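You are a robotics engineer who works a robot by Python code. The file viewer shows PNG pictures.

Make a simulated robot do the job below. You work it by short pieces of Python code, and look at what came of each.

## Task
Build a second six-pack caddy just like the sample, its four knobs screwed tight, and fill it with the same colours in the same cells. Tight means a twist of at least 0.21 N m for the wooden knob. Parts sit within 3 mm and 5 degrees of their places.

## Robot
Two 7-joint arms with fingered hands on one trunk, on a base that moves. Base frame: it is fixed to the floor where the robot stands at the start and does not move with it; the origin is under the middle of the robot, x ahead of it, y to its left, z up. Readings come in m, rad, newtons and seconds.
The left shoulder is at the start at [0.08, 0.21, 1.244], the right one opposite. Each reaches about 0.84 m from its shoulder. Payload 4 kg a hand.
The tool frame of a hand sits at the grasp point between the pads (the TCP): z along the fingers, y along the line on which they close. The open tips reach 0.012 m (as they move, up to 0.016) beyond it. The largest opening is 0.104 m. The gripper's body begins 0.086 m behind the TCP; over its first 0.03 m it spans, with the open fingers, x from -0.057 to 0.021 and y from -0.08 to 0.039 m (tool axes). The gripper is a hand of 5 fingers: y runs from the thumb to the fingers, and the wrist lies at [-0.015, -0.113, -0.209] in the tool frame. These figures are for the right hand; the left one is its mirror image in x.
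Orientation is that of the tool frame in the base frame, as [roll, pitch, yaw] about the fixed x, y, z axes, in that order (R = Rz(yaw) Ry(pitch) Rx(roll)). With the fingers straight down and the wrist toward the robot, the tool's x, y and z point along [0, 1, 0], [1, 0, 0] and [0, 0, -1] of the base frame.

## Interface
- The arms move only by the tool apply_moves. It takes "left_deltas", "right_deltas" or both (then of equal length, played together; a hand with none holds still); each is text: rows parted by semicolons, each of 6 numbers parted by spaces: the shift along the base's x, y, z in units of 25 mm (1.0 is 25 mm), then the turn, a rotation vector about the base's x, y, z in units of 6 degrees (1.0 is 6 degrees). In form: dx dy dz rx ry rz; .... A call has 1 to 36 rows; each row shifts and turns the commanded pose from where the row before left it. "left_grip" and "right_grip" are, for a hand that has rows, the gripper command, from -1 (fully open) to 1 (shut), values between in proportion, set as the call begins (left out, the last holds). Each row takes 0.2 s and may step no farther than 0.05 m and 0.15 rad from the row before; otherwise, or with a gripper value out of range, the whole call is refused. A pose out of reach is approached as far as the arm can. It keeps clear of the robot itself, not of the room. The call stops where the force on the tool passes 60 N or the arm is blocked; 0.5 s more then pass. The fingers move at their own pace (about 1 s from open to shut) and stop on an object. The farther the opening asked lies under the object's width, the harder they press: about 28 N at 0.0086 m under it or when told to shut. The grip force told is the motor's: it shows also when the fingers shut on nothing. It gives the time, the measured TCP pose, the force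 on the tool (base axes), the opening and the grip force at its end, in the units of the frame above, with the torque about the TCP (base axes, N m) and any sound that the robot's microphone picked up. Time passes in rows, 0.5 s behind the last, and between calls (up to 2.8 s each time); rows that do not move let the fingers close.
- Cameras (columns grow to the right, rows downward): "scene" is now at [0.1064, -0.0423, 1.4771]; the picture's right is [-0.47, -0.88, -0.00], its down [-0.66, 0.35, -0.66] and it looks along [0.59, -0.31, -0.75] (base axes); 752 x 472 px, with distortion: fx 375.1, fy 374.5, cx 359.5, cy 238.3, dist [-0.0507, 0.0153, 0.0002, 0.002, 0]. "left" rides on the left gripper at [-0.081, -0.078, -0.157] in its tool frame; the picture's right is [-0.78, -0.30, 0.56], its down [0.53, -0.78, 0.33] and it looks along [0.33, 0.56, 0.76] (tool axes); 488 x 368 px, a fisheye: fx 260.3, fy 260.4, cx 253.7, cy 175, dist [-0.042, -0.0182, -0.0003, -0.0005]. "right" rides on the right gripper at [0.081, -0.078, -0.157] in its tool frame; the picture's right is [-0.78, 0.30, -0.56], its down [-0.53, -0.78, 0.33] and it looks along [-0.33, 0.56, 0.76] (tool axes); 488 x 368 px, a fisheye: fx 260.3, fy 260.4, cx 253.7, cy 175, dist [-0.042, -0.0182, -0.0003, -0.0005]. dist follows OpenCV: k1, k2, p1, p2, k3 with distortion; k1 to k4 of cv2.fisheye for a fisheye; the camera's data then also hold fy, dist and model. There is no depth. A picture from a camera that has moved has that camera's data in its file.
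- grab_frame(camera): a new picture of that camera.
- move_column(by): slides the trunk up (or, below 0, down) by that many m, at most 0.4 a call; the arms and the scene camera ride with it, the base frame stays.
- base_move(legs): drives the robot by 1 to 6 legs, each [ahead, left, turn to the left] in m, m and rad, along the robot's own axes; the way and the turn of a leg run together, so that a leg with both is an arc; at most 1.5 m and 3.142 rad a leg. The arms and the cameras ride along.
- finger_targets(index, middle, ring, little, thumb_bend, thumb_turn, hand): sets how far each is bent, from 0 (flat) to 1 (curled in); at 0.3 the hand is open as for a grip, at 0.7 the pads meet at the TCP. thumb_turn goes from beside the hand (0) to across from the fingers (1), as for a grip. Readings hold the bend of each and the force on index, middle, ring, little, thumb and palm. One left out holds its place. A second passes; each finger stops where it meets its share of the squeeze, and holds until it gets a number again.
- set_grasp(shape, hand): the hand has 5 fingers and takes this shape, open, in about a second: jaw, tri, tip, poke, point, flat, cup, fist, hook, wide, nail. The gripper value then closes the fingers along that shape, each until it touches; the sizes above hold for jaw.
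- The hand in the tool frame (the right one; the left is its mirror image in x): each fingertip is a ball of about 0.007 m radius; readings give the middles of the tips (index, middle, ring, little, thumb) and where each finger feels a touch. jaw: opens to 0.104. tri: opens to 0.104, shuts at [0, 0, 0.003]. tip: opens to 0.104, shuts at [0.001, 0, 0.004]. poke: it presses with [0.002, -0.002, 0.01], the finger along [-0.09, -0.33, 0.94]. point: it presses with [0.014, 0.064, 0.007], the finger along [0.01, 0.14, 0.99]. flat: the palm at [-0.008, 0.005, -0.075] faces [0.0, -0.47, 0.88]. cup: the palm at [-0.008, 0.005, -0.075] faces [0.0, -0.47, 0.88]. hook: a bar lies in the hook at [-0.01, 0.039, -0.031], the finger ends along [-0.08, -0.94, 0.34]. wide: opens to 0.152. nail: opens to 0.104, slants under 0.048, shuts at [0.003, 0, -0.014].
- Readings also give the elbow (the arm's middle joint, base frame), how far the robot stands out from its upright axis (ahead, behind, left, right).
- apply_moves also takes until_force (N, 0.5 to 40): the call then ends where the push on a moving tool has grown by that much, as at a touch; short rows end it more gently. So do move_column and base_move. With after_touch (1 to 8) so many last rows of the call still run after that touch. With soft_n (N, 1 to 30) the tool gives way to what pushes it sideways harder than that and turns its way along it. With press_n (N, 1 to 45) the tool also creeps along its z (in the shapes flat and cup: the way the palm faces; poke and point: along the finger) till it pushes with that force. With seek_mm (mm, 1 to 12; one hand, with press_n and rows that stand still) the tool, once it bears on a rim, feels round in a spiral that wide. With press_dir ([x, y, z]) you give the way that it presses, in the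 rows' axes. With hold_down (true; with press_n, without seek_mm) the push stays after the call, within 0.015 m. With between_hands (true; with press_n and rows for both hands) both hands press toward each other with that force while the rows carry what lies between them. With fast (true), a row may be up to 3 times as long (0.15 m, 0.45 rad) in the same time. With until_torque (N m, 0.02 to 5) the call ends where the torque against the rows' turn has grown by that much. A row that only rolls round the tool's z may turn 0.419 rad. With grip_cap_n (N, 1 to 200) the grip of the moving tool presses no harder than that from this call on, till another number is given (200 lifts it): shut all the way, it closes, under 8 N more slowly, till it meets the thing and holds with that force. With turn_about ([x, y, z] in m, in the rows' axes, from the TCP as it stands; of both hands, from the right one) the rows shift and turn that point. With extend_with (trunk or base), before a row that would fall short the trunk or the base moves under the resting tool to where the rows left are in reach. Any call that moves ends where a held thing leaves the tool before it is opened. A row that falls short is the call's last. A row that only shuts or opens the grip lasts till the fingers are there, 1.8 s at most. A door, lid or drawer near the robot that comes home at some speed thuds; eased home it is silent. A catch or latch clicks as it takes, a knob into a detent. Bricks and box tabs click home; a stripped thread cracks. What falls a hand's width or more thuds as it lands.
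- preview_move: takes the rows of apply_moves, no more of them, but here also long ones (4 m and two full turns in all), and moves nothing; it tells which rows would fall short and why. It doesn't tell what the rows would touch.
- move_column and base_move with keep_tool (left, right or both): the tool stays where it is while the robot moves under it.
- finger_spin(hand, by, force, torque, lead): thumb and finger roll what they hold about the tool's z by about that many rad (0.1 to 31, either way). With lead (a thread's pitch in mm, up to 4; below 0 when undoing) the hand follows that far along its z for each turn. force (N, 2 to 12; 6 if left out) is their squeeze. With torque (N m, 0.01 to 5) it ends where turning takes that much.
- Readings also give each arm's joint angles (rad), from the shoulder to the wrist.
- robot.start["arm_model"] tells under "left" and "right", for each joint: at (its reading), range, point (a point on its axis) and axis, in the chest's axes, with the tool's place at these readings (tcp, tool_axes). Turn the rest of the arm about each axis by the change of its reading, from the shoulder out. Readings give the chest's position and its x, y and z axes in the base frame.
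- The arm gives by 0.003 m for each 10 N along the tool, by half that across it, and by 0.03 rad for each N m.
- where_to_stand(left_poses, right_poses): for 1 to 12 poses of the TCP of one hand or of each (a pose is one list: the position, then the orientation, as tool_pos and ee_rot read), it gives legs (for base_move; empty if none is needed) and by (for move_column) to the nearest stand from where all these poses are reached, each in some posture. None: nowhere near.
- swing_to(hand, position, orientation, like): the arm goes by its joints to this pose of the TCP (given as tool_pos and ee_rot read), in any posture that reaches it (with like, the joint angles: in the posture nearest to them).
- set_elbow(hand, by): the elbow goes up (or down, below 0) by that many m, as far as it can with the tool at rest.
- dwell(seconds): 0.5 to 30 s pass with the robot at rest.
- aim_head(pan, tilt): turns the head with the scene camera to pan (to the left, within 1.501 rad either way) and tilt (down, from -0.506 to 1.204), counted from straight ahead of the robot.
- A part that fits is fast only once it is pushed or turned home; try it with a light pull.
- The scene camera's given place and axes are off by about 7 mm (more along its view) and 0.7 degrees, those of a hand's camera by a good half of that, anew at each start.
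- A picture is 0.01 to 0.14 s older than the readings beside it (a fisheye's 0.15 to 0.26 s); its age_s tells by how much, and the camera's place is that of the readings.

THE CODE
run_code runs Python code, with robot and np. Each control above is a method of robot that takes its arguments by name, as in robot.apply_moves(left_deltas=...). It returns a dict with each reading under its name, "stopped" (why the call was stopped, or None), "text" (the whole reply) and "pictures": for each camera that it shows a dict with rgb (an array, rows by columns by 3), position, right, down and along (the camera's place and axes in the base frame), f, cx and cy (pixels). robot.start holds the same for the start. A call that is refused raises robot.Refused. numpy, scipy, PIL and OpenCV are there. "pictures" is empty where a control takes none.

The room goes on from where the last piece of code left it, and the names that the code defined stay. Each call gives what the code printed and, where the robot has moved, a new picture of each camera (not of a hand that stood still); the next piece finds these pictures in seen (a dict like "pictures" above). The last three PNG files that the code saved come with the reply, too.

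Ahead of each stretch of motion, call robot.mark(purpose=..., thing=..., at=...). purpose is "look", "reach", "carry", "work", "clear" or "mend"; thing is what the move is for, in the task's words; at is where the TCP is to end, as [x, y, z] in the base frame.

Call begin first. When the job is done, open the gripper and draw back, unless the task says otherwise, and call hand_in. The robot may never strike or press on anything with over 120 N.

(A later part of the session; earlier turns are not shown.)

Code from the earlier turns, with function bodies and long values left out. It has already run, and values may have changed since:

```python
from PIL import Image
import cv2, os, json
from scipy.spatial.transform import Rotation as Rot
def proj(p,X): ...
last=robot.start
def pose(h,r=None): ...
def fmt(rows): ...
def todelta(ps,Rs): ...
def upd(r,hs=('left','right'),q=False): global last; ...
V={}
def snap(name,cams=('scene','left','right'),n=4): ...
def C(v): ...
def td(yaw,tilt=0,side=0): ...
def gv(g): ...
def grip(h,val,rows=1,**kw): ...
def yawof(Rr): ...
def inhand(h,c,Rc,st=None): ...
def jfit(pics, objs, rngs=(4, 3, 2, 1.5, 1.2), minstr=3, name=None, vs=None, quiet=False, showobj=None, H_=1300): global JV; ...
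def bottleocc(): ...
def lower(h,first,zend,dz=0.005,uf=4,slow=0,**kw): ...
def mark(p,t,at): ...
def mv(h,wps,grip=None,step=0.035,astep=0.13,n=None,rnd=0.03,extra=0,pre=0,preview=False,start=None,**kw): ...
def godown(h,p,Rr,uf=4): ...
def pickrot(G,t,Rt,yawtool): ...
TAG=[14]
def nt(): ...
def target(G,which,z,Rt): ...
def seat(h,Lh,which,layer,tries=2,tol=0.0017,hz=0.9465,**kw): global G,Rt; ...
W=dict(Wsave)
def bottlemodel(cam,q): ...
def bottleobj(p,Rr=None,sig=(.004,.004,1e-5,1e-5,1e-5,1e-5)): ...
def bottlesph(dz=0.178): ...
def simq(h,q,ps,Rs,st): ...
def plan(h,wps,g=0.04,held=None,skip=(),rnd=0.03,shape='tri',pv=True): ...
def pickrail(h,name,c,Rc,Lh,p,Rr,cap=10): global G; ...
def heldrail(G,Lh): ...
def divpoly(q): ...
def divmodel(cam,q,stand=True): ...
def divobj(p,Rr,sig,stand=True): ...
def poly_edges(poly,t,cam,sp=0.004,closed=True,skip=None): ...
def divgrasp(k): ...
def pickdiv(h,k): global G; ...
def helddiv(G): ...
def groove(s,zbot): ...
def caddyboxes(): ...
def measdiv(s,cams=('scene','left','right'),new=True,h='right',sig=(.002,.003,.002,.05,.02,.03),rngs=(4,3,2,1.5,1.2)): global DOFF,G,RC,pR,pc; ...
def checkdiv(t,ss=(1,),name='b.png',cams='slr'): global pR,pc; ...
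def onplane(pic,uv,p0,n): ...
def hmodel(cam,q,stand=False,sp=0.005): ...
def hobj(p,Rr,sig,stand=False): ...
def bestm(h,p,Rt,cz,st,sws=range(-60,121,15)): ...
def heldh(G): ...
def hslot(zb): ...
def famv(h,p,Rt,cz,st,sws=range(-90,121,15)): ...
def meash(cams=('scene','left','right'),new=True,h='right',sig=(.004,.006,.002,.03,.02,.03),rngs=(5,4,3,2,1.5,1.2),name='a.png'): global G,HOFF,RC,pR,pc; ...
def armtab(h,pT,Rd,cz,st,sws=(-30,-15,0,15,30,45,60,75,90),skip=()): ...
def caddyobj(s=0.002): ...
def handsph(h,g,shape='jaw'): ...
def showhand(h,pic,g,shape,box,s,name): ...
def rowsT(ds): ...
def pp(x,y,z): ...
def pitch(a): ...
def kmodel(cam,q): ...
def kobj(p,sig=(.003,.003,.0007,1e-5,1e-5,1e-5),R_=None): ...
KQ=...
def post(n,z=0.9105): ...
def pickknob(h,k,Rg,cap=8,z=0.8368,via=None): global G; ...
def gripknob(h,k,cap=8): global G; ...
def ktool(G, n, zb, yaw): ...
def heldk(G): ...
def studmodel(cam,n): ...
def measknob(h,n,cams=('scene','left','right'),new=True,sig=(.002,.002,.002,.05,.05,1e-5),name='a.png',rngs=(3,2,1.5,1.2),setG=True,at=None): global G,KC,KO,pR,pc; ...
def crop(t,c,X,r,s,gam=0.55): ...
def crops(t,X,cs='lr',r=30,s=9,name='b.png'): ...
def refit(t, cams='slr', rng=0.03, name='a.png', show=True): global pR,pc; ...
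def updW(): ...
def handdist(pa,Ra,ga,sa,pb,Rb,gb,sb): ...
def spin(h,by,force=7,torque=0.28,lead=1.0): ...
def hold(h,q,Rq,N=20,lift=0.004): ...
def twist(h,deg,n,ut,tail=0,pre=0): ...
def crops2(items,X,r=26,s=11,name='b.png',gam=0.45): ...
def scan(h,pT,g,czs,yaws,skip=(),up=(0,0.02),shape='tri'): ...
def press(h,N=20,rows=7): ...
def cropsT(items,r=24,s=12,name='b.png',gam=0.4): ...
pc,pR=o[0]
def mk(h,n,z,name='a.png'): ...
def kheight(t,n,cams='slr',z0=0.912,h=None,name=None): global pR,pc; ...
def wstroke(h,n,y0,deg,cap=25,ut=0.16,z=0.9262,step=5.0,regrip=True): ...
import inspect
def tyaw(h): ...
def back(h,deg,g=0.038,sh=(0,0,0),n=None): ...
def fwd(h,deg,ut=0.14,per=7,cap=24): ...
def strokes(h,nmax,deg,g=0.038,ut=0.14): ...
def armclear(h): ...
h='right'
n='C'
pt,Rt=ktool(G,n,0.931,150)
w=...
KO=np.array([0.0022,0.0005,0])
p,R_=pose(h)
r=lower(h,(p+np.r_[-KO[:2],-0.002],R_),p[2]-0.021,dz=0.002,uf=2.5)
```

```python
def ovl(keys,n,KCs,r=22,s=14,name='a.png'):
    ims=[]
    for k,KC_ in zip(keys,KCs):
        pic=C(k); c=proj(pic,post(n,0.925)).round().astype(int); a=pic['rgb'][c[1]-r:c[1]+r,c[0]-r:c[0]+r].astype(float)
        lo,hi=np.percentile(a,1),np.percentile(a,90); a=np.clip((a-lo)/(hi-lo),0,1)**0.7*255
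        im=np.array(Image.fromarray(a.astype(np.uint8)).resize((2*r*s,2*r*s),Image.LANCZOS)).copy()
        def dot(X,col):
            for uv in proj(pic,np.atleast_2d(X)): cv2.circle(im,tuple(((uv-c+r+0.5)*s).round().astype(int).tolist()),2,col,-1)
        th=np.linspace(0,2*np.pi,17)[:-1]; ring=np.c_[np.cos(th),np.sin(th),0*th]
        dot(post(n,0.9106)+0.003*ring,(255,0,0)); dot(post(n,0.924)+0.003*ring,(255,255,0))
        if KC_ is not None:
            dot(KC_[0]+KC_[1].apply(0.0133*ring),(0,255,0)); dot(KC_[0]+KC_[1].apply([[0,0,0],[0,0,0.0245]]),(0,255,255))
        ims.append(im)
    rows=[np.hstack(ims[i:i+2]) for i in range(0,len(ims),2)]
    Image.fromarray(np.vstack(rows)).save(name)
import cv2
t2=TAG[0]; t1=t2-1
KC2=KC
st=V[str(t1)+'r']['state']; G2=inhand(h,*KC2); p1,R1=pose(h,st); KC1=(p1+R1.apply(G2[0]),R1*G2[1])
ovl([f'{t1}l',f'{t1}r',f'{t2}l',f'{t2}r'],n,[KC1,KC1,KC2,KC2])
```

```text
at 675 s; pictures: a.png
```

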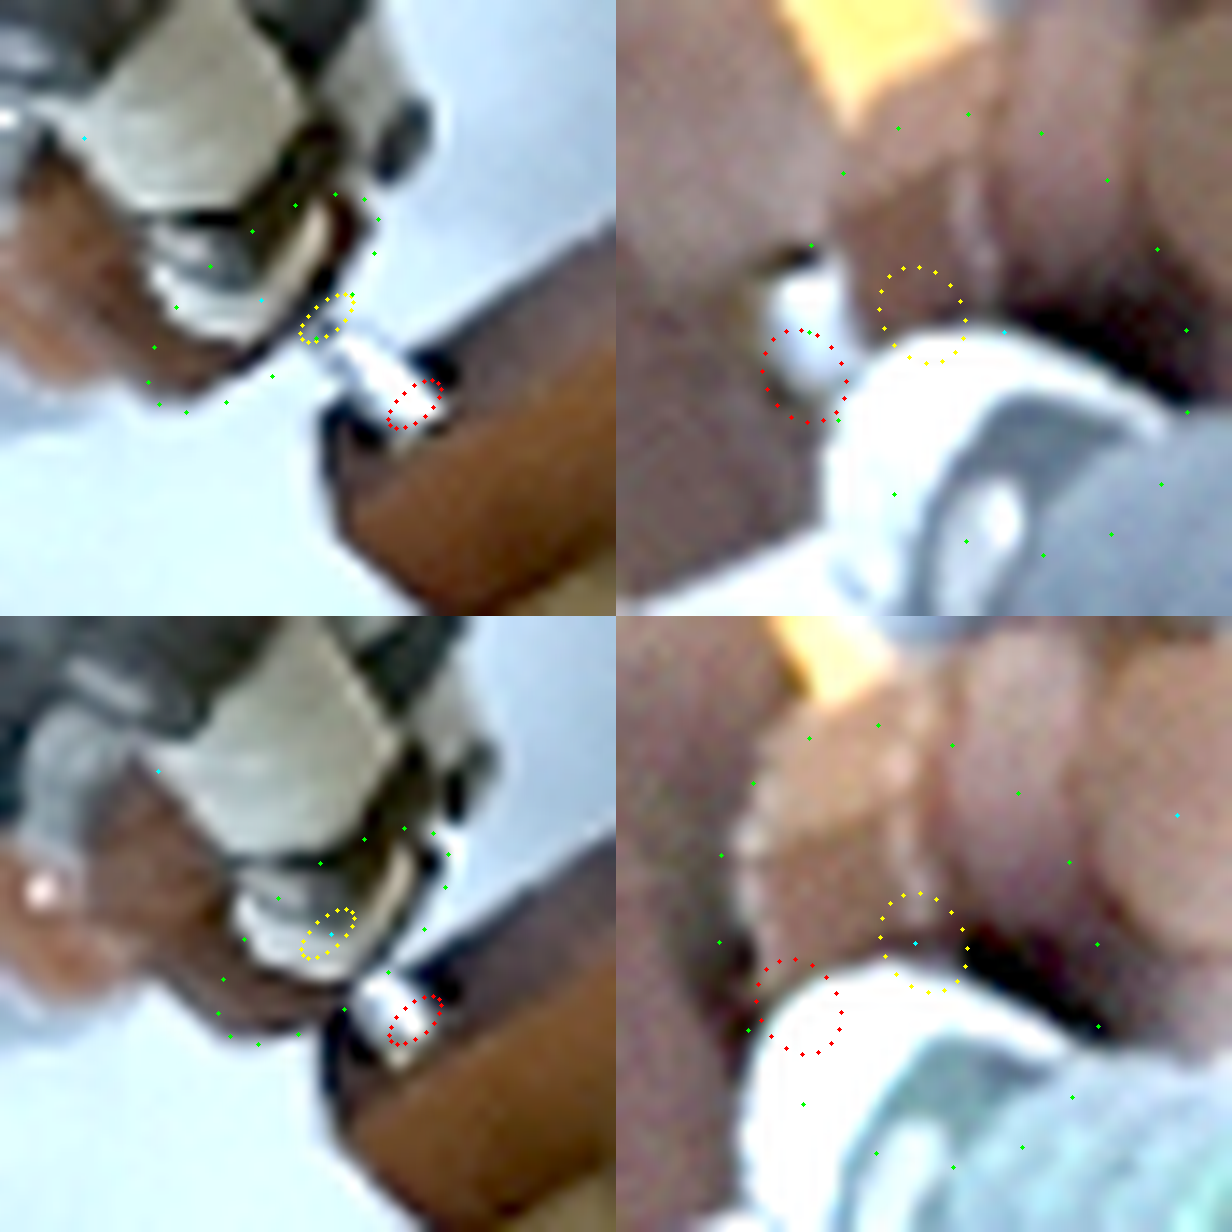

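```python
def ovl(pics,n,KCs,r=22,s=14,name='a.png',rs=0.0035):
    ims=[]
    for pic,KC_ in zip(pics,KCs):
        c=proj(pic,post(n,0.925)).round().astype(int); a=pic['rgb'][c[1]-r:c[1]+r,c[0]-r:c[0]+r].astype(float)
        lo,hi=np.percentile(a,1),np.percentile(a,95); a=np.clip((a-lo)/(hi-lo),0,1)**0.7*255
        im=np.array(Image.fromarray(a.astype(np.uint8)).resize((2*r*s,2*r*s),Image.LANCZOS)).copy()
        def dot(X,col):
            for uv in proj(pic,np.atleast_2d(X)): cv2.circle(im,tuple(((uv-c+r+0.5)*s).round().astype(int).tolist()),2,col,-1)
        th=np.linspace(0,2*np.pi,17)[:-1]; ring=np.c_[np.cos(th),np.sin(th),0*th]
        dot(post(n,0.9106)+rs*ring,(255,0,0)); dot(post(n,0.924)+rs*ring,(255,255,0))
        if KC_ is not None:
            dot(KC_[0]+KC_[1].apply(0.0133*ring),(0,255,0)); dot(KC_[0]+KC_[1].apply([[0,0,0],[0,0,0.0245]]),(0,255,255))
        ims.append(im)
    rows=[np.hstack(ims[i:i+2]) for i in range(0,len(ims),2)]
    Image.fromarray(np.vstack(rows)).save(name)
P2=list(JV)
o=jfit([C(f'{t1}'+c) for c in 'slr'],[kobj(KC1[0],(.002,.002,.002,.05,.05,1e-5),KC1[1]),caddyobj(0.0003)]+bottleocc(),rngs=(3,2,1.5,1.2),minstr=2)
P1=list(JV); KC1=o[0]
ovl([P1[1],P1[2],P2[1],P2[2]],n,[KC1,KC1,KC2,KC2])
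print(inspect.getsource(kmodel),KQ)
```

```text
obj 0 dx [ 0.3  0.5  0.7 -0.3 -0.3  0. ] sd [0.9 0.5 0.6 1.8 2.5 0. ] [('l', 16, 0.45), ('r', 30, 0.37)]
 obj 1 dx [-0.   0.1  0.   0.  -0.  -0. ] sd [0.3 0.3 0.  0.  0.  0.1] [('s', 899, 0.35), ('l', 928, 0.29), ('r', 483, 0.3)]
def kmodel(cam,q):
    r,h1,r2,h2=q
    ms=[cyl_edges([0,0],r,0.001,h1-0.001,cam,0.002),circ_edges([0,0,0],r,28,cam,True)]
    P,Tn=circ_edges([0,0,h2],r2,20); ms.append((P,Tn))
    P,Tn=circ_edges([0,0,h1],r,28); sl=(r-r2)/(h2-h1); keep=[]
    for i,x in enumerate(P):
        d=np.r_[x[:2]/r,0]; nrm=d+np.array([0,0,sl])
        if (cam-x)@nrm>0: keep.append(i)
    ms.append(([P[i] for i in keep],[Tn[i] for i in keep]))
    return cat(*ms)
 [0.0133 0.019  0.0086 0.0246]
at 675 s; pictures: a.png
```

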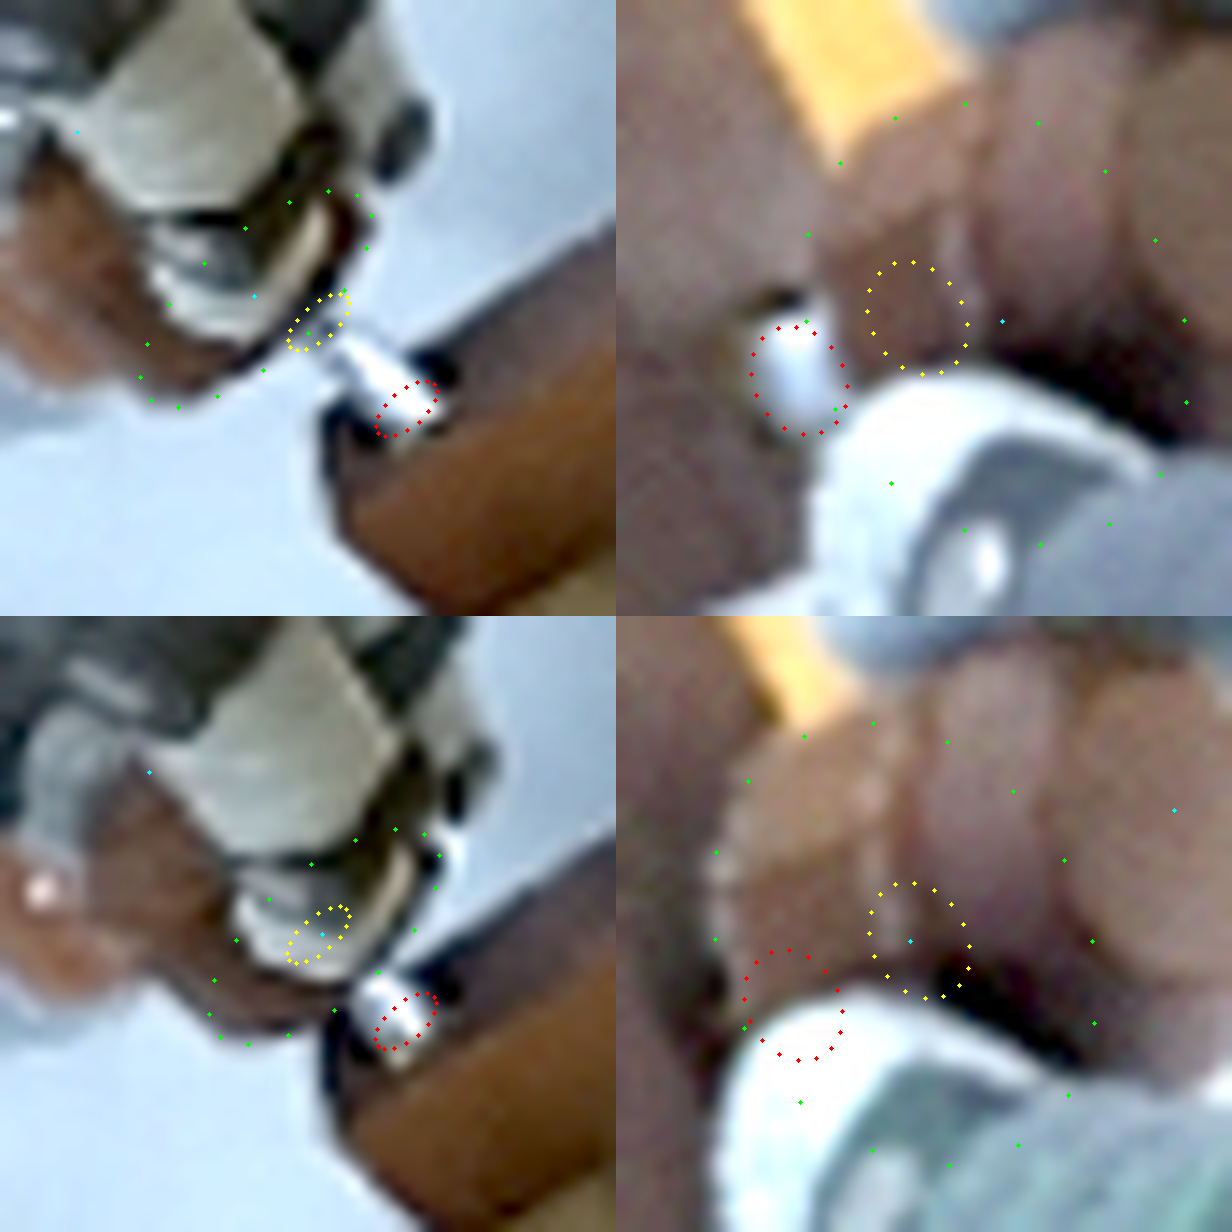

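```python
mark('work','steady the caddy',pose('left')[0])
r=grip('left',1.0,grip_cap_n=12); print(r.get('left_touch'))
t=measknob(h,n,setG=False,name=None)
```

```text
t 677.0 stopped: None
  left pos [ 0.6336 -0.2031  0.9276] rot [-3.141  0.004  0.295] F [-0.9, -0.1, 0.0] T [-0.01, 0.0, 0.03] gap 0.0184 gf 8.3 ff [5.5, 3.6, 0.0, 0.1, 7.9, 0.0]
[[-0.007, 0.0123, 0.0035], [0.0065, 0.0126, 0.0021], None, None, [-0.0013, -0.0141, 0.0034]]
 obj 0 dx [ 0.5  0.6 -0.3 -0.1  0.2  0. ] sd [1.  0.7 0.5 1.8 2.4 0. ] [('l', 19, 0.18), ('r', 35, 0.42)]
 obj 1 dx [-0.   0.1  0.   0.  -0.   0. ] sd [0.6 0.5 0.  0.  0.  0.1] [('s', 898, 0.35), ('l', 914, 0.3), ('r', 472, 0.33)]
knob off (base xy, mm) [ 0.2 -0.6] bottom z 0.9231 tilt [ 0.7 -0.3] G [-0.0035 -0.003   0.0142] plate [ 0.5689 -0.321   0.8306] 6.2
at 677 s; pictures: scene, left
```

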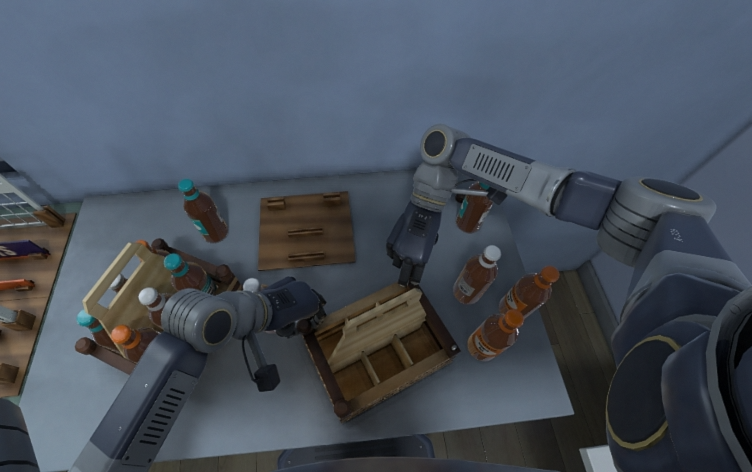

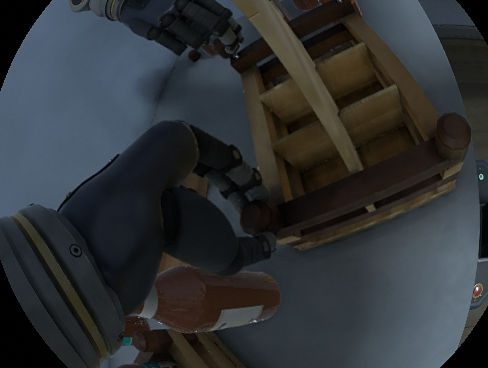

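```python
mark('carry','third knob',pose(h)[0]-[0,0,0.01])
z0=pose(h)[0][2]
r=upd(robot.apply_moves(right_deltas=fmt([np.zeros(6)]*3),press_n=4,seek_mm=3,press_dir=[0,0,-1],grip_cap_n=11))
print(r['text'].split('\n')[-1], [(k,r[k]) for k in r if not k.startswith(('left','right','trunk','robot','stands','chest','head')) and k not in('text','pictures')], 'down',z0-pose(h)[0][2], r.get('right_touch'))
t=measknob(h,n,setG=False)
```

```text
t 695.3 stopped: None
  left pos [ 0.632  -0.202   0.9298] rot [3.14  0.002 0.295] F [0.9, 0.5, -0.1] T [0.05, -0.02, -0.01] gap 0.0176 gf 8.3 ff [6.6, 2.8, 0.0, 0.0, 8.0, 0.1]
  right pos [ 0.6568 -0.4247  0.9274] rot [ 3.005 -0.009 -2.347] F [0.2, 0.5, 3.5] T [0.03, -0.09, -0.04] gap 0.0196 gf 11.2 ff [3.5, 8.1, 0.0, 0.0, 10.2, 0.1]
head pan, tilt: [-0.099, 1.049] [('stopped', None), ('t', 695.3), ('the right tool went since the first touch', [0.0016, 0.0007, -0.0014])] down 0.010199999999999987 [[0.0054, 0.009, 0.0026], [-0.0077, 0.0125, 0.0031], None, None, [-0.001, -0.0126, 0.0027]]
 obj 0 dx [ 1.9 -0.4  0.1  0.6  1.3  0. ] sd [1.  0.7 0.7 1.7 2.5 0. ] [('l', 14, 0.17), ('r', 28, 0.41)]
 obj 1 dx [ 0.6  0.1  0.   0.  -0.   0.8] sd [0.6 0.5 0.  0.  0.  0.1] [('s', 908, 0.38), ('l', 916, 0.3), ('r', 416, 0.28)]
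knob off (base xy, mm) [ 0.5 -0.6] bottom z 0.9132 tilt [0.2 1.2] G [-0.0049 -0.0019  0.014 ] plate [ 0.5695 -0.3209  0.8306] 7.04
at 695 s; pictures: scene, right, a.png
```

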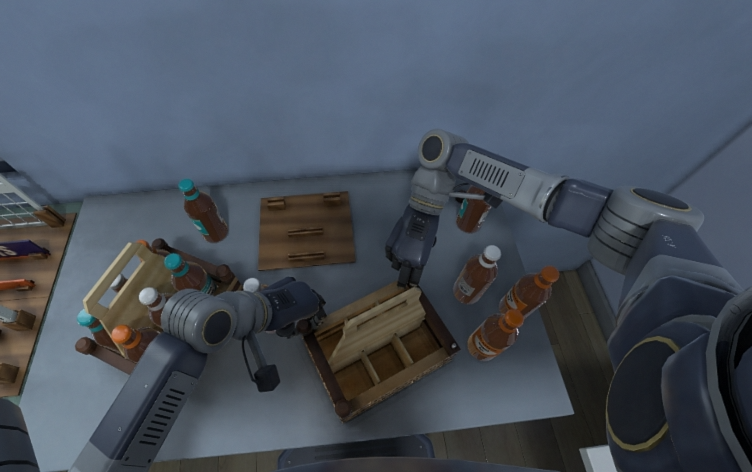

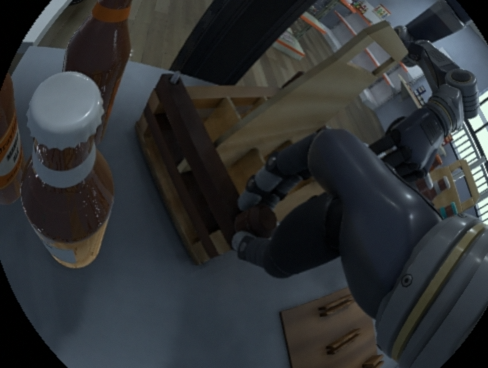

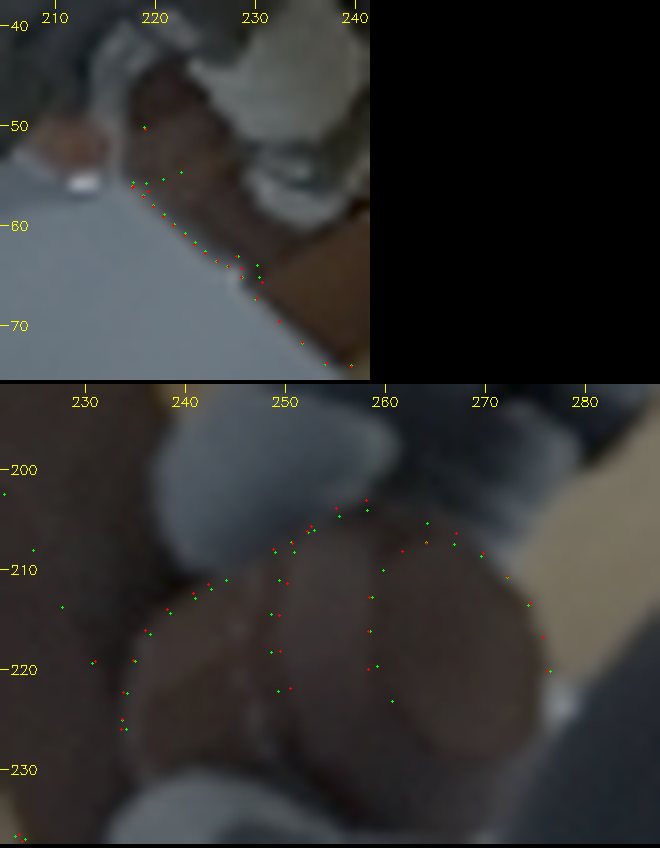

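```python
updW()
p,R_=pose(h); ta=R_.apply([-0.0043,-0.0003,0.003]); print(ta,KC[0]-p,post(n)-p)
mark('work','knob on the far right post',p)
nr=14
rows=[np.r_[0,0,0,0,0,-104/nr/6]]*nr
pv=robot.preview_move(right_deltas=fmt(rows)); print(pv['text'][:80])
r=upd(robot.apply_moves(right_deltas=fmt(rows),turn_about=[float(x) for x in ta],until_torque=0.16))
print(tyaw(h),r.get('right_touch'),r['right_joint angles'],r['right_elbow'])
t=measknob(h,n,setG=False)
```

```text
[ 0.0029  0.0031 -0.0031] [ 0.0033  0.0034 -0.0142] [ 0.0028  0.004  -0.0169]
every row is in reach
right fingertips at the last pose, as now bent (base frame
t 698.6 stopped: None
  left pos [ 0.6326 -0.2017  0.9296] rot [3.14  0.004 0.29 ] F [-0.1, -1.5, -0.5] T [0.0, 0.04, -0.05] gap 0.0174 gf 8.0 ff [7.4, 4.1, 0.0, 0.2, 8.1, 0.0]
  right pos [ 0.6575 -0.4165  0.9271] rot [ 3.007 -0.015  2.118] F [-0.3, 1.9, 1.7] T [-0.02, 0.02, 0.07] gap 0.019 gf 10.9 ff [4.2, 7.2, 0.0, 0.1, 9.5, 0.0]
45.93608808473458 [[0.0061, 0.009, 0.0029], [-0.0067, 0.0127, 0.0033], None, None, [-0.0008, -0.0127, 0.0034]] [1.674, 0.674, -2.145, 1.822, 0.899, -0.71, -0.473] [0.2569, -0.5878, 1.1423]
 obj 0 dx [ 1.4 -2.   0.2 -0.9  1.3 -0. ] sd [1.  0.7 0.7 1.6 2.1 0. ] [('s', 30, 0.36), ('l', 31, 0.36), ('r', 30, 0.31)]
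 obj 1 dx [-0.1 -1.3  0.   0.   0.   0.2] sd [0.6 0.5 0.  0.  0.  0.1] [('s', 912, 0.34), ('l', 917, 0.34), ('r', 450, 0.29)]
knob off (base xy, mm) [-0.  -0.4] bottom z 0.9130 tilt [1.1 0.7] G [-0.0063 -0.0028  0.0138] plate [ 0.5696 -0.3222  0.8306] 7.19
at 699 s; pictures: scene, right, a.png
```

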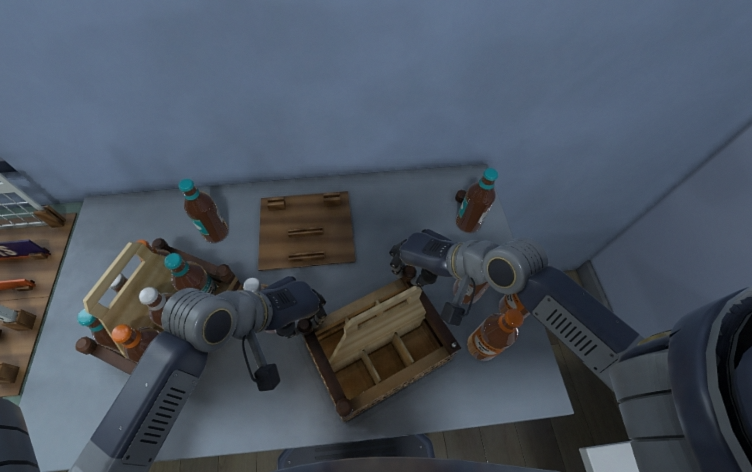

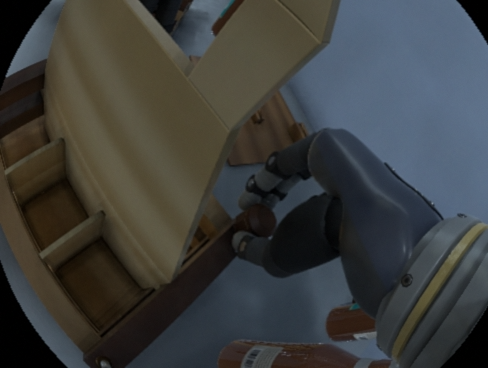

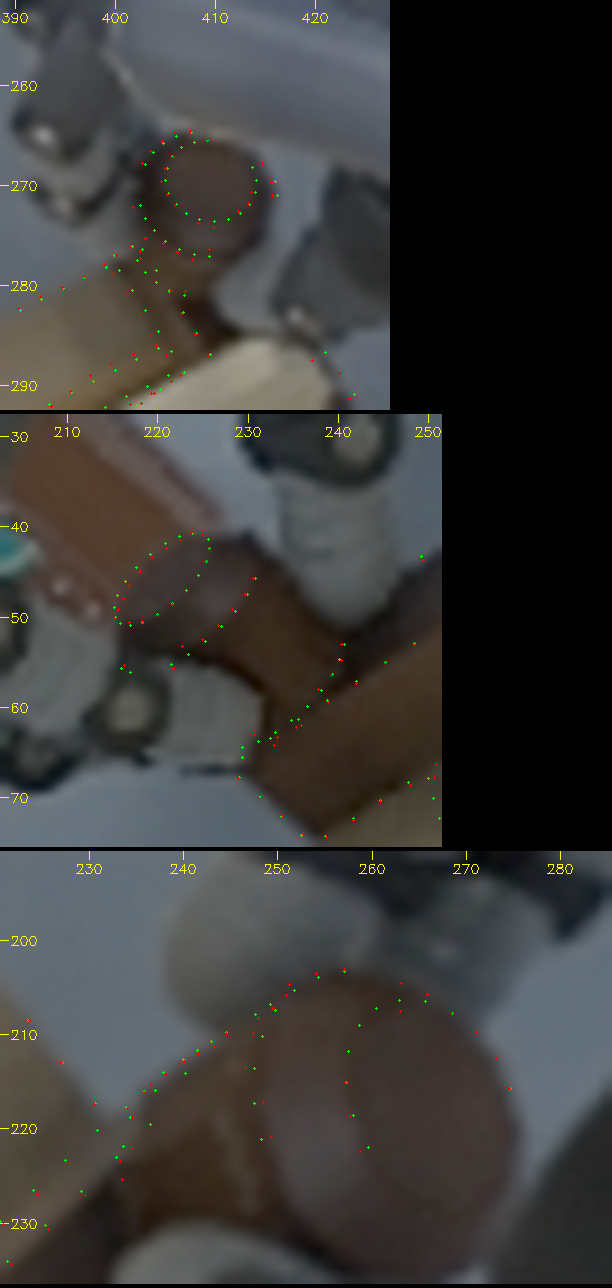

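```python
updW(); print(armclear('right'))
p,R_=pose(h)
ax1=p+R_.apply([-0.0040,-0.0003,0.003]); ax2=post(n); print(ax1,ax2)
AX=(ax1[:2]+ax2[:2])/2
def onax(y,z=0.928): return np.r_[AX-td(y).apply([0,-0.0008,0])[:2],z],td(y)
w=[(onax(70)[0],td(70,3)),onax(110),onax(152)]
W.pop('tC',None)
ok=plan(h,w,g=0.038,shape='tri',skip=('cp8',),rnd=0.001)
```

```text
[(74, 'bO2'), (85, 'chandle'), (89, 'bW1')]
[ 0.6596 -0.4198  0.924 ] [ 0.6599 -0.4217  0.9105]
hand clear [(24, 'chandle', 48), (26, 'cp6', 35), (43, 'cp3', 0), (43, 'cp5', 39)] of 49
arm clear [(74, 'bO2'), (82, 'bW1'), (85, 'chandle')] end q [ 0.6   1.05 -1.72  1.17  1.72 -1.54 -2.08] elbow [ 0.64 -0.47  1.22]
17 every row is in reach
at 699 s; pictures: scene
```

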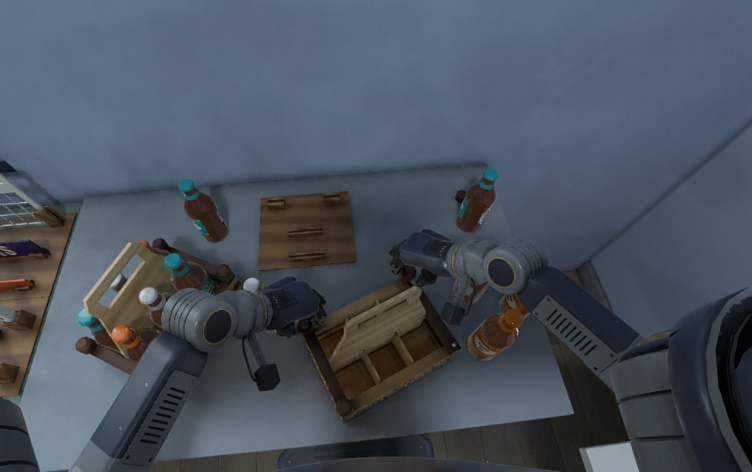

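```python
r=mv(h,w,grip=gv(0.038),pre=1,astep=0.145,rnd=0.001)
print(tyaw(h),r['right_joint angles'],r['right_elbow'])
if not r['stopped'] and max(r[h+'_finger forces'])<1:
    r=fwd(h,100,cap=14); print(armclear(h))
    t=measknob(h,n,setG=False,at=(post(n,0.9128),Rot.identity()))
```

```text
t 703.2 stopped: None
  right pos [ 0.6589 -0.4215  0.9252] rot [-3.141  0.008 -2.31 ] F [-0.3, -0.5, 0.3] T [0.01, 0.04, 0.04] gap 0.0376 gf 0.1 ff [0.0, 0.0, 0.0, 0.0, 0.0, 0.0]
152.34647767525038 [0.609, 1.044, -1.723, 1.182, 1.705, -1.541, -2.082] [0.4951, -0.6211, 1.2207]
t 707.4 stopped: None
  left pos [ 0.6325 -0.2049  0.9292] rot [3.14  0.003 0.293] F [0.4, -3.4, -0.1] T [0.03, 0.05, -0.03] gap 0.0163 gf 12.3 ff [9.8, 5.7, 0.0, 0.0, 9.9, 0.1]
  right pos [ 0.66   -0.4202  0.9253] rot [3.14  0.001 2.219] F [0.5, 2.4, 0.0] T [-0.02, 0.0, 0.04] gap 0.0194 gf 14.4 ff [5.6, 7.1, 0.1, 0.0, 10.3, 0.0]
turned 100.5 to 51.8 [[0.0069, 0.01, 0.0036], [-0.007, 0.0103, 0.0043], None, None, [-0.0008, -0.0139, 0.003]] [1.424, 0.754, -2.014, 1.798, 0.901, -0.833, -0.384] []
[(83, 'chandle'), (92, 'bO2'), (94, 'bW1')]
 obj 0 dx [ 0.4 -0.9 -1.   0.4  0.3  0. ] sd [0.9 0.7 0.6 1.7 1.9 0. ] [('s', 38, 0.39), ('l', 37, 0.51), ('r', 38, 0.3)]
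 obj 1 dx [ 0.6 -0.6  0.   0.  -0.  -0.1] sd [0.6 0.5 0.  0.  0.  0.1] [('s', 908, 0.32), ('l', 918, 0.36), ('r', 317, 0.64)]
knob off (base xy, mm) [-0.  -0.2] bottom z 0.9118 tilt [ 0.3 -0.4] G [-0.0021 -0.0013  0.0135] plate [ 0.5702 -0.3227  0.8306] 7.04
at 707 s; pictures: scene, right, a.png
```

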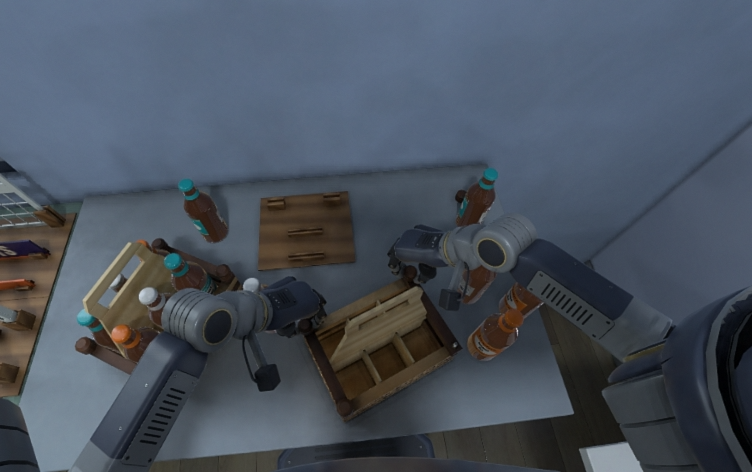

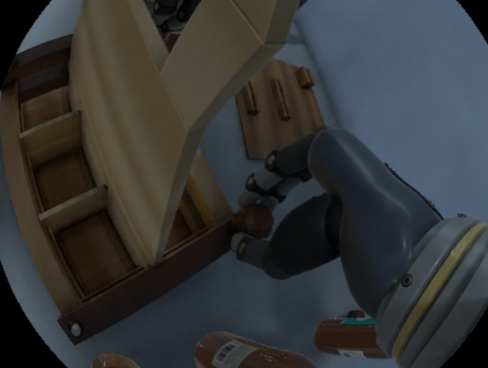

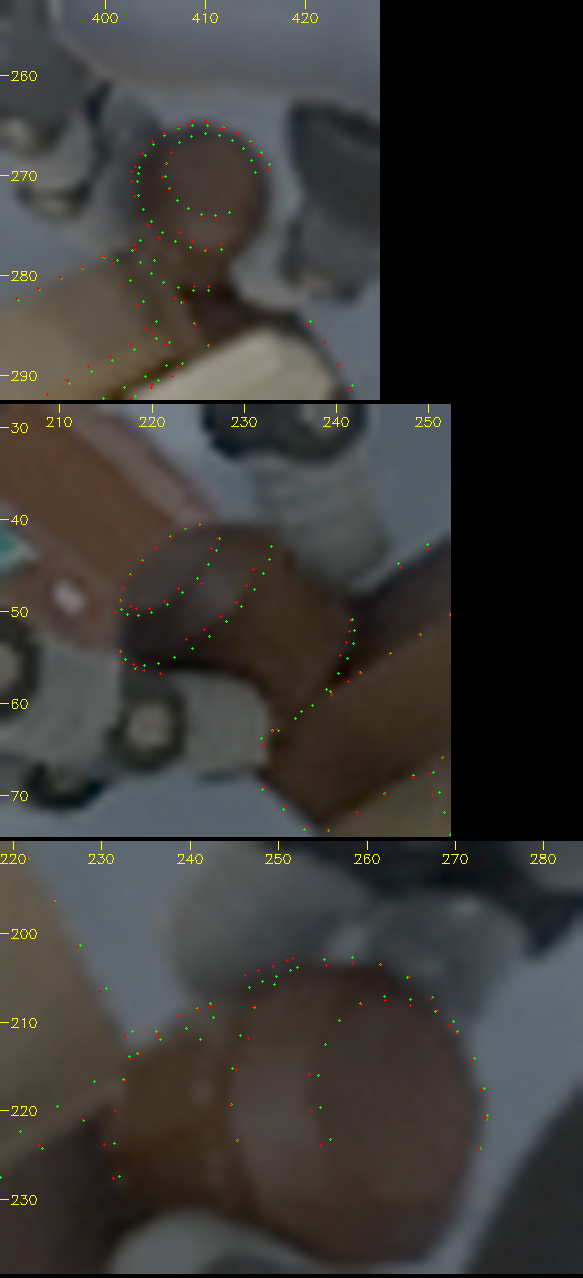

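```python
r=back(h,100,sh=(0,0,0.001))
if not r['stopped'] and max(r[h+'_finger forces'])<1:
    r=fwd(h,100,cap=20)
    if not r['stopped'] and abs(r[h+'_torque'][2])<0.09: print(strokes(h,3,100))
print(armclear(h))
```

```text
t 710.2 stopped: None
  right pos [ 0.6588 -0.4209  0.9275] rot [ 3.137  0.008 -2.311] F [-0.2, 0.3, 0.0] T [-0.01, 0.01, -0.05] gap 0.0392 gf 0.0 ff [0.1, 0.0, 0.1, 0.0, 0.0, 0.0]
t 714.4 stopped: None
  left pos [ 0.6337 -0.2047  0.9295] rot [3.139 0.003 0.293] F [0.4, -2.6, -0.7] T [-0.02, 0.01, -0.01] gap 0.0167 gf 12.2 ff [9.9, 6.6, 0.0, 0.0, 9.8, 0.0]
  right pos [ 0.6584 -0.4191  0.9281] rot [3.141 0.004 2.22 ] F [0.6, 3.4, -0.4] T [0.07, -0.06, 0.05] gap 0.0179 gf 20.2 ff [9.8, 11.0, 0.0, 0.0, 16.1, 0.1]
turned 100.4 to 51.9 [[0.007, 0.0087, 0.0041], [-0.0067, 0.0128, 0.0037], None, None, [-0.0008, -0.0138, 0.002]] [1.403, 0.782, -2.021, 1.803, 0.904, -0.813, -0.356] []
t 717.1 stopped: None
  right pos [ 0.658  -0.4223  0.927 ] rot [ 3.135  0.009 -2.312] F [0.9, -0.1, 0.3] T [0.01, -0.02, -0.03] gap 0.0394 gf 0.0 ff [0.0, 0.0, 0.1, 0.0, 0.0, 0.1]
t 721.4 stopped: None
  left pos [ 0.6321 -0.2043  0.9298] rot [3.136 0.005 0.292] F [0.5, -6.0, 0.4] T [0.03, 0.01, 0.02] gap 0.0168 gf 12.1 ff [10.6, 5.7, 0.1, 0.1, 9.3, 0.0]
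  right pos [ 0.6582 -0.4192  0.928 ] rot [3.135 0.002 2.224] F [-0.6, 5.3, -0.1] T [0.05, -0.03, 0.05] gap 0.0158 gf 24.2 ff [12.4, 11.7, 0.0, 0.0, 19.6, 0.0]
turned 100.1 to 52.1 [[0.0055, 0.0074, 0.0039], [-0.0078, 0.0108, 0.0039], None, None, [0.0003, -0.014, 0.0026]] [1.384, 0.819, -2.04, 1.801, 0.92, -0.773, -0.332] []
t 724.8 stopped: None
  right pos [ 0.6592 -0.4213  0.9274] rot [ 3.136  0.011 -2.319] F [0.2, 0.2, 0.0] T [0.0, -0.03, 0.0] gap 0.0395 gf 0.0 ff [0.2, 0.0, 0.0, 0.0, 0.0, 0.0]
t 729.1 stopped: None
  left pos [ 0.6329 -0.2043  0.9302] rot [3.134 0.003 0.293] F [2.3, -6.5, 0.0] T [-0.02, -0.01, -0.04] gap 0.0182 gf 11.5 ff [11.1, 6.1, 0.0, 0.1, 8.5, 0.0]
  right pos [ 0.6586 -0.4181  0.9276] rot [ 3.129 -0.002  2.223] F [-0.8, 6.7, -0.2] T [0.03, -0.08, 0.08] gap 0.0127 gf 24.7 ff [7.7, 17.9, 0.0, 0.1, 18.9, 0.0]
turned 99.8 to 52.1 [[0.0036, 0.0058, 0.0002], [-0.0073, 0.0149, 0.0053], None, None, [-0.0037, -0.011, 0.0009]] [1.358, 0.857, -2.059, 1.803, 0.929, -0.733, -0.291] []
t 733.5 stopped: None
  right pos [ 0.659  -0.4226  0.9266] rot [ 3.141  0.008 -2.316] F [0.4, 0.4, -0.6] T [-0.01, -0.03, 0.02] gap 0.0386 gf 0.0 ff [0.0, 0.1, 0.0, 0.0, 0.0, 0.0]
t 738.6 stopped: None
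  left pos [ 0.632  -0.2069  0.9304] rot [3.131 0.005 0.29 ] F [1.6, -10.5, 0.4] T [-0.02, 0.01, -0.06] gap 0.0161 gf 11.6 ff [13.2, 7.2, 0.0, 0.0, 7.7, 0.0]
  right pos [ 0.6582 -0.4165  0.9283] rot [ 3.132 -0.003  2.222] F [-1.2, 9.3, -0.6] T [0.08, -0.08, 0.12] gap 0.0078 gf 23.5 ff [0.0, 18.7, 0.0, 0.0, 19.3, 0.1]
turned 100.0 to 52.0 [None, [-0.0093, 0.0119, 0.0047], None, None, [-0.0009, -0.0094, 0.0002]] [1.328, 0.895, -2.079, 1.81, 0.922, -0.705, -0.236] []
unusual
False
[(82, 'chandle'), (97, 'bW1'), (98, 'bO2')]
at 739 s; pictures: scene, right, left
```

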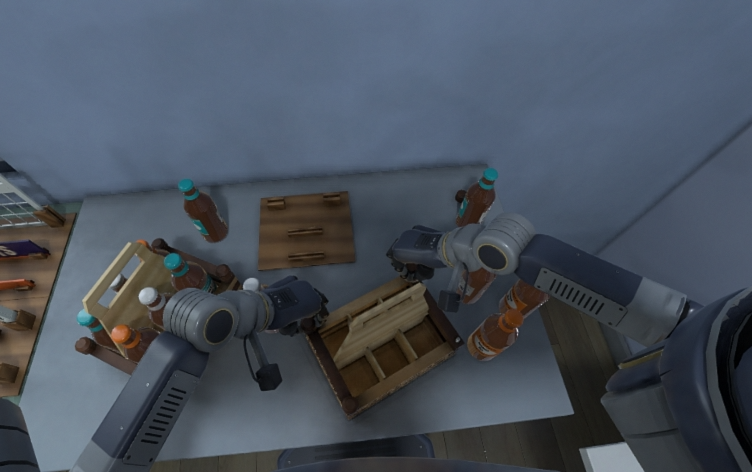

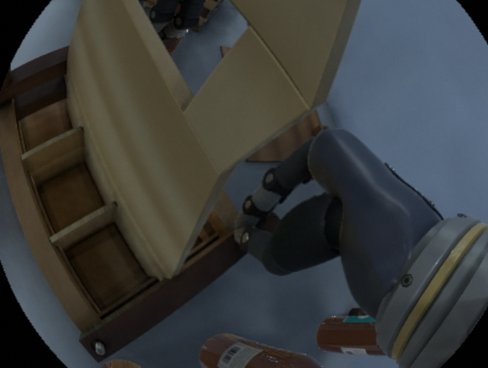

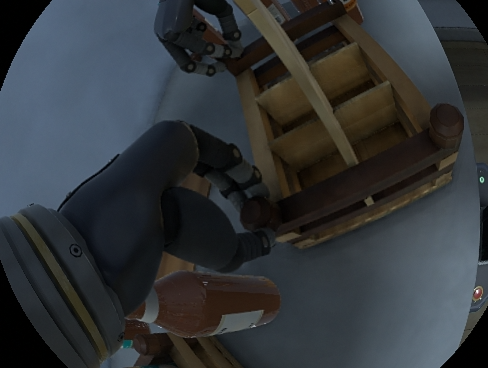

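```python
r=upd(robot.apply_moves(right_deltas=fmt([np.zeros(6)]),right_grip=gv(0.042)))
t=nt(); snap(t); pc0=pc.copy()
refit(t,rng=0.012)
a=kheight(t,'C',h='right',name='b.png')
print('B in left tool',inhand('left',post('B',0.9106),Rot.identity())[0].round(4), 'C',post('C'),'AX',AX, r.get('left_touch'))
```

```text
t 741.5 stopped: None
  left pos [ 0.6336 -0.2031  0.9282] rot [-3.141  0.005  0.296] F [-0.4, -1.1, -0.3] T [0.01, 0.03, 0.03] gap 0.0172 gf 8.8 ff [7.2, 4.0, 0.0, 0.0, 7.2, 0.1]
  right pos [ 0.6575 -0.4113  0.9276] rot [ 3.122 -0.012  2.223] F [-0.2, -0.1, 0.9] T [-0.04, 0.0, -0.03] gap 0.0433 gf 0.1 ff [0.0, 0.0, 0.0, 0.0, 0.0, 0.1]
coarse 0.003 -0.003 2.1
 obj 0 dx [ 0.7  1.   0.   0.  -0.   0.2] sd [0.6 0.6 0.  0.  0.  0.1] [('s', 1036, 0.35), ('l', 892, 0.3), ('r', 482, 0.21)]
plate [ 0.5737 -0.3246  0.8306] [ 0.6373 -0.1684  0.8306] 9.33
 obj 0 dx [ 0.2  0.   0.1 -0.   0.  -0. ] sd [0.2 0.2 0.5 0.  0.  0. ] [('s', 41, 0.27), ('l', 53, 0.24), ('r', 34, 0.32)]
knob C bottom 0.9121 plate [ 0.5738 -0.3245  0.8306] 9.33 in tool [-0.014   0.0024  0.0154]
B in left tool [-0.0014 -0.0002  0.0176] C [ 0.6678 -0.4207  0.9105] AX [ 0.6598 -0.4208] [[-0.0071, 0.0113, 0.0029], [0.0064, 0.012, 0.0024], None, None, [-0.0013, -0.0145, 0.002]]
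at 742 s; pictures: scene, right, left, a.png, b.png
```

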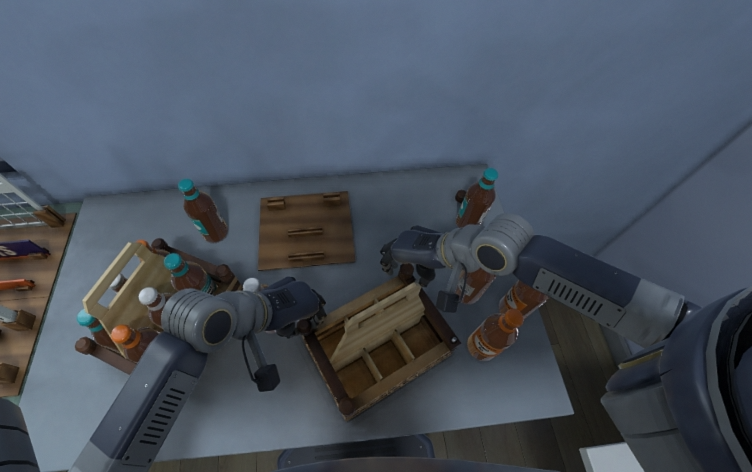

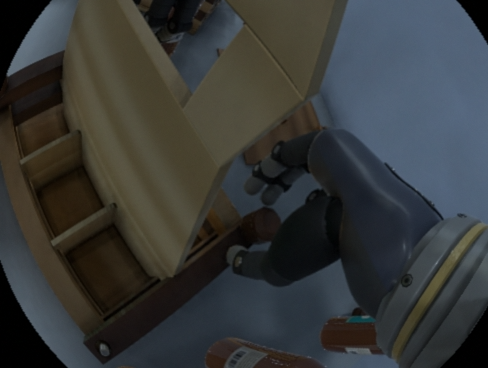

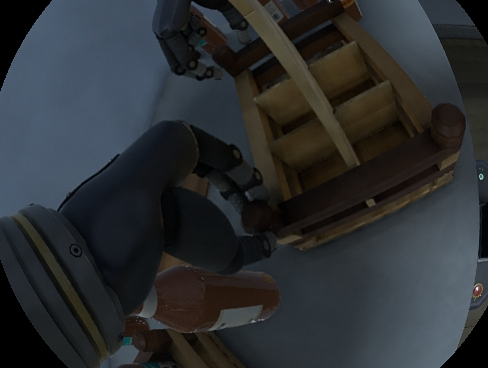

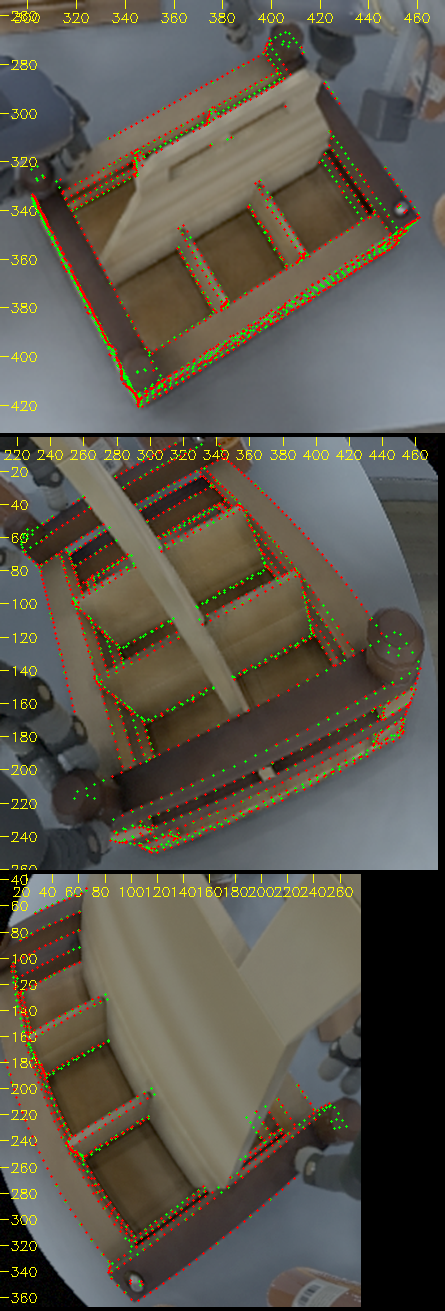

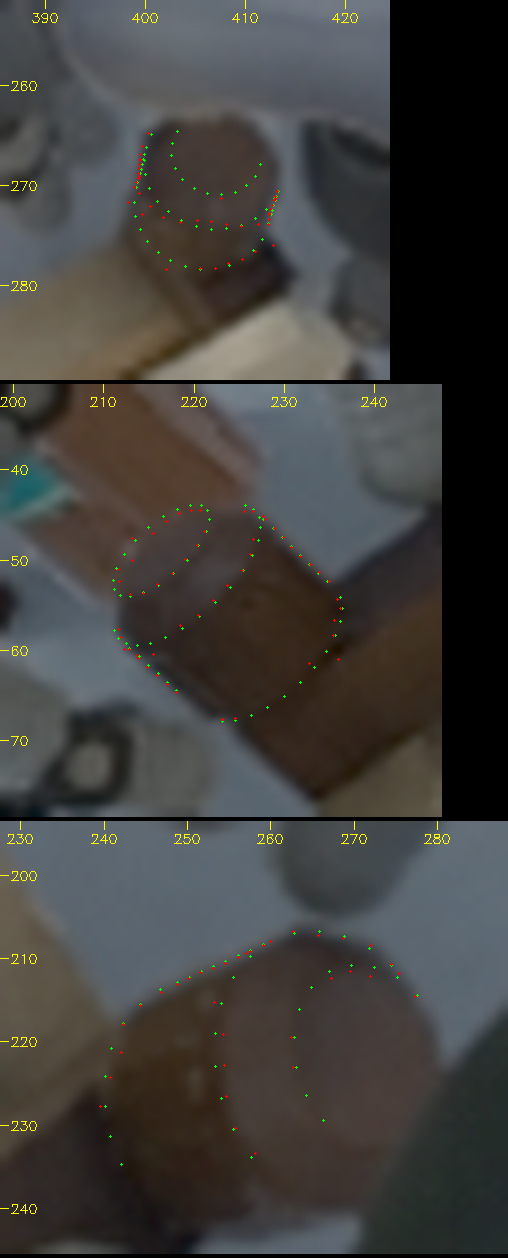

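```python
print(last['text'].split('\n')[-1])
def where(h,n,cams='slr',z0=0.9115,quiet=False):
    global pc,pR
    t=nt(); snap(t,tuple({'s':'scene','l':'left','r':'right'}[c] for c in cams),2)
    o=jfit([C(t+c) for c in cams],[caddyobj(0.002),dict(kobj(post(n,z0),[1e-5]*6),model=None)]+bottleocc(),quiet=True,rngs=(3,2,1.5,1.2)); pc,pR=o[0]; updW()
    g=inhand(h,post(n,z0),Rot.identity())[0]
    if not quiet: print('  post',n,post(n)[:2].round(4),'in tool',g[:2].round(4),'plate',pc[:2].round(4),round(yawof(pR),2))
    return g
def back2(h,n,y,g=0.038,z=0.9272,tgt=(-0.001,-0.0012),first=True):
    # open, shift onto the post and roll back to table yaw y
    p,R_=pose(h); Rt=td(y); pt=post(n,z)-np.r_[Rt.apply([tgt[0],tgt[1],0])[:2],0]
    y0=tyaw(h); R1=td(y0); deg=y-y0; k=int(np.ceil(abs(deg)/20))
    rows=([np.zeros(6)] if first else [])+todelta([p,pt],[R_,R1])+[np.r_[0,0,0,0,0,deg/k/6]]*k
    return upd(robot.apply_moves(**{h+'_deltas':fmt(rows),h+'_grip':gv(g)}),(h,))
r=back2(h,n,152,first=False)
g=where(h,n)
```

```text
head pan, tilt: [-0.099, 1.049]
t 743.2 stopped: None
  right pos [ 0.6681 -0.4288  0.928 ] rot [-3.128  0.023 -2.316] F [-1.2, 2.0, -0.8] T [0.02, -0.01, -0.02] gap 0.0359 gf 0.0 ff [1.5, 1.4, 0.1, 0.0, 0.0, 0.1]
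  post C [ 0.6629 -0.4229] in tool [-0.0004  0.0081] plate [ 0.5718 -0.324 ] 7.63
at 743 s; pictures: scene, right
```

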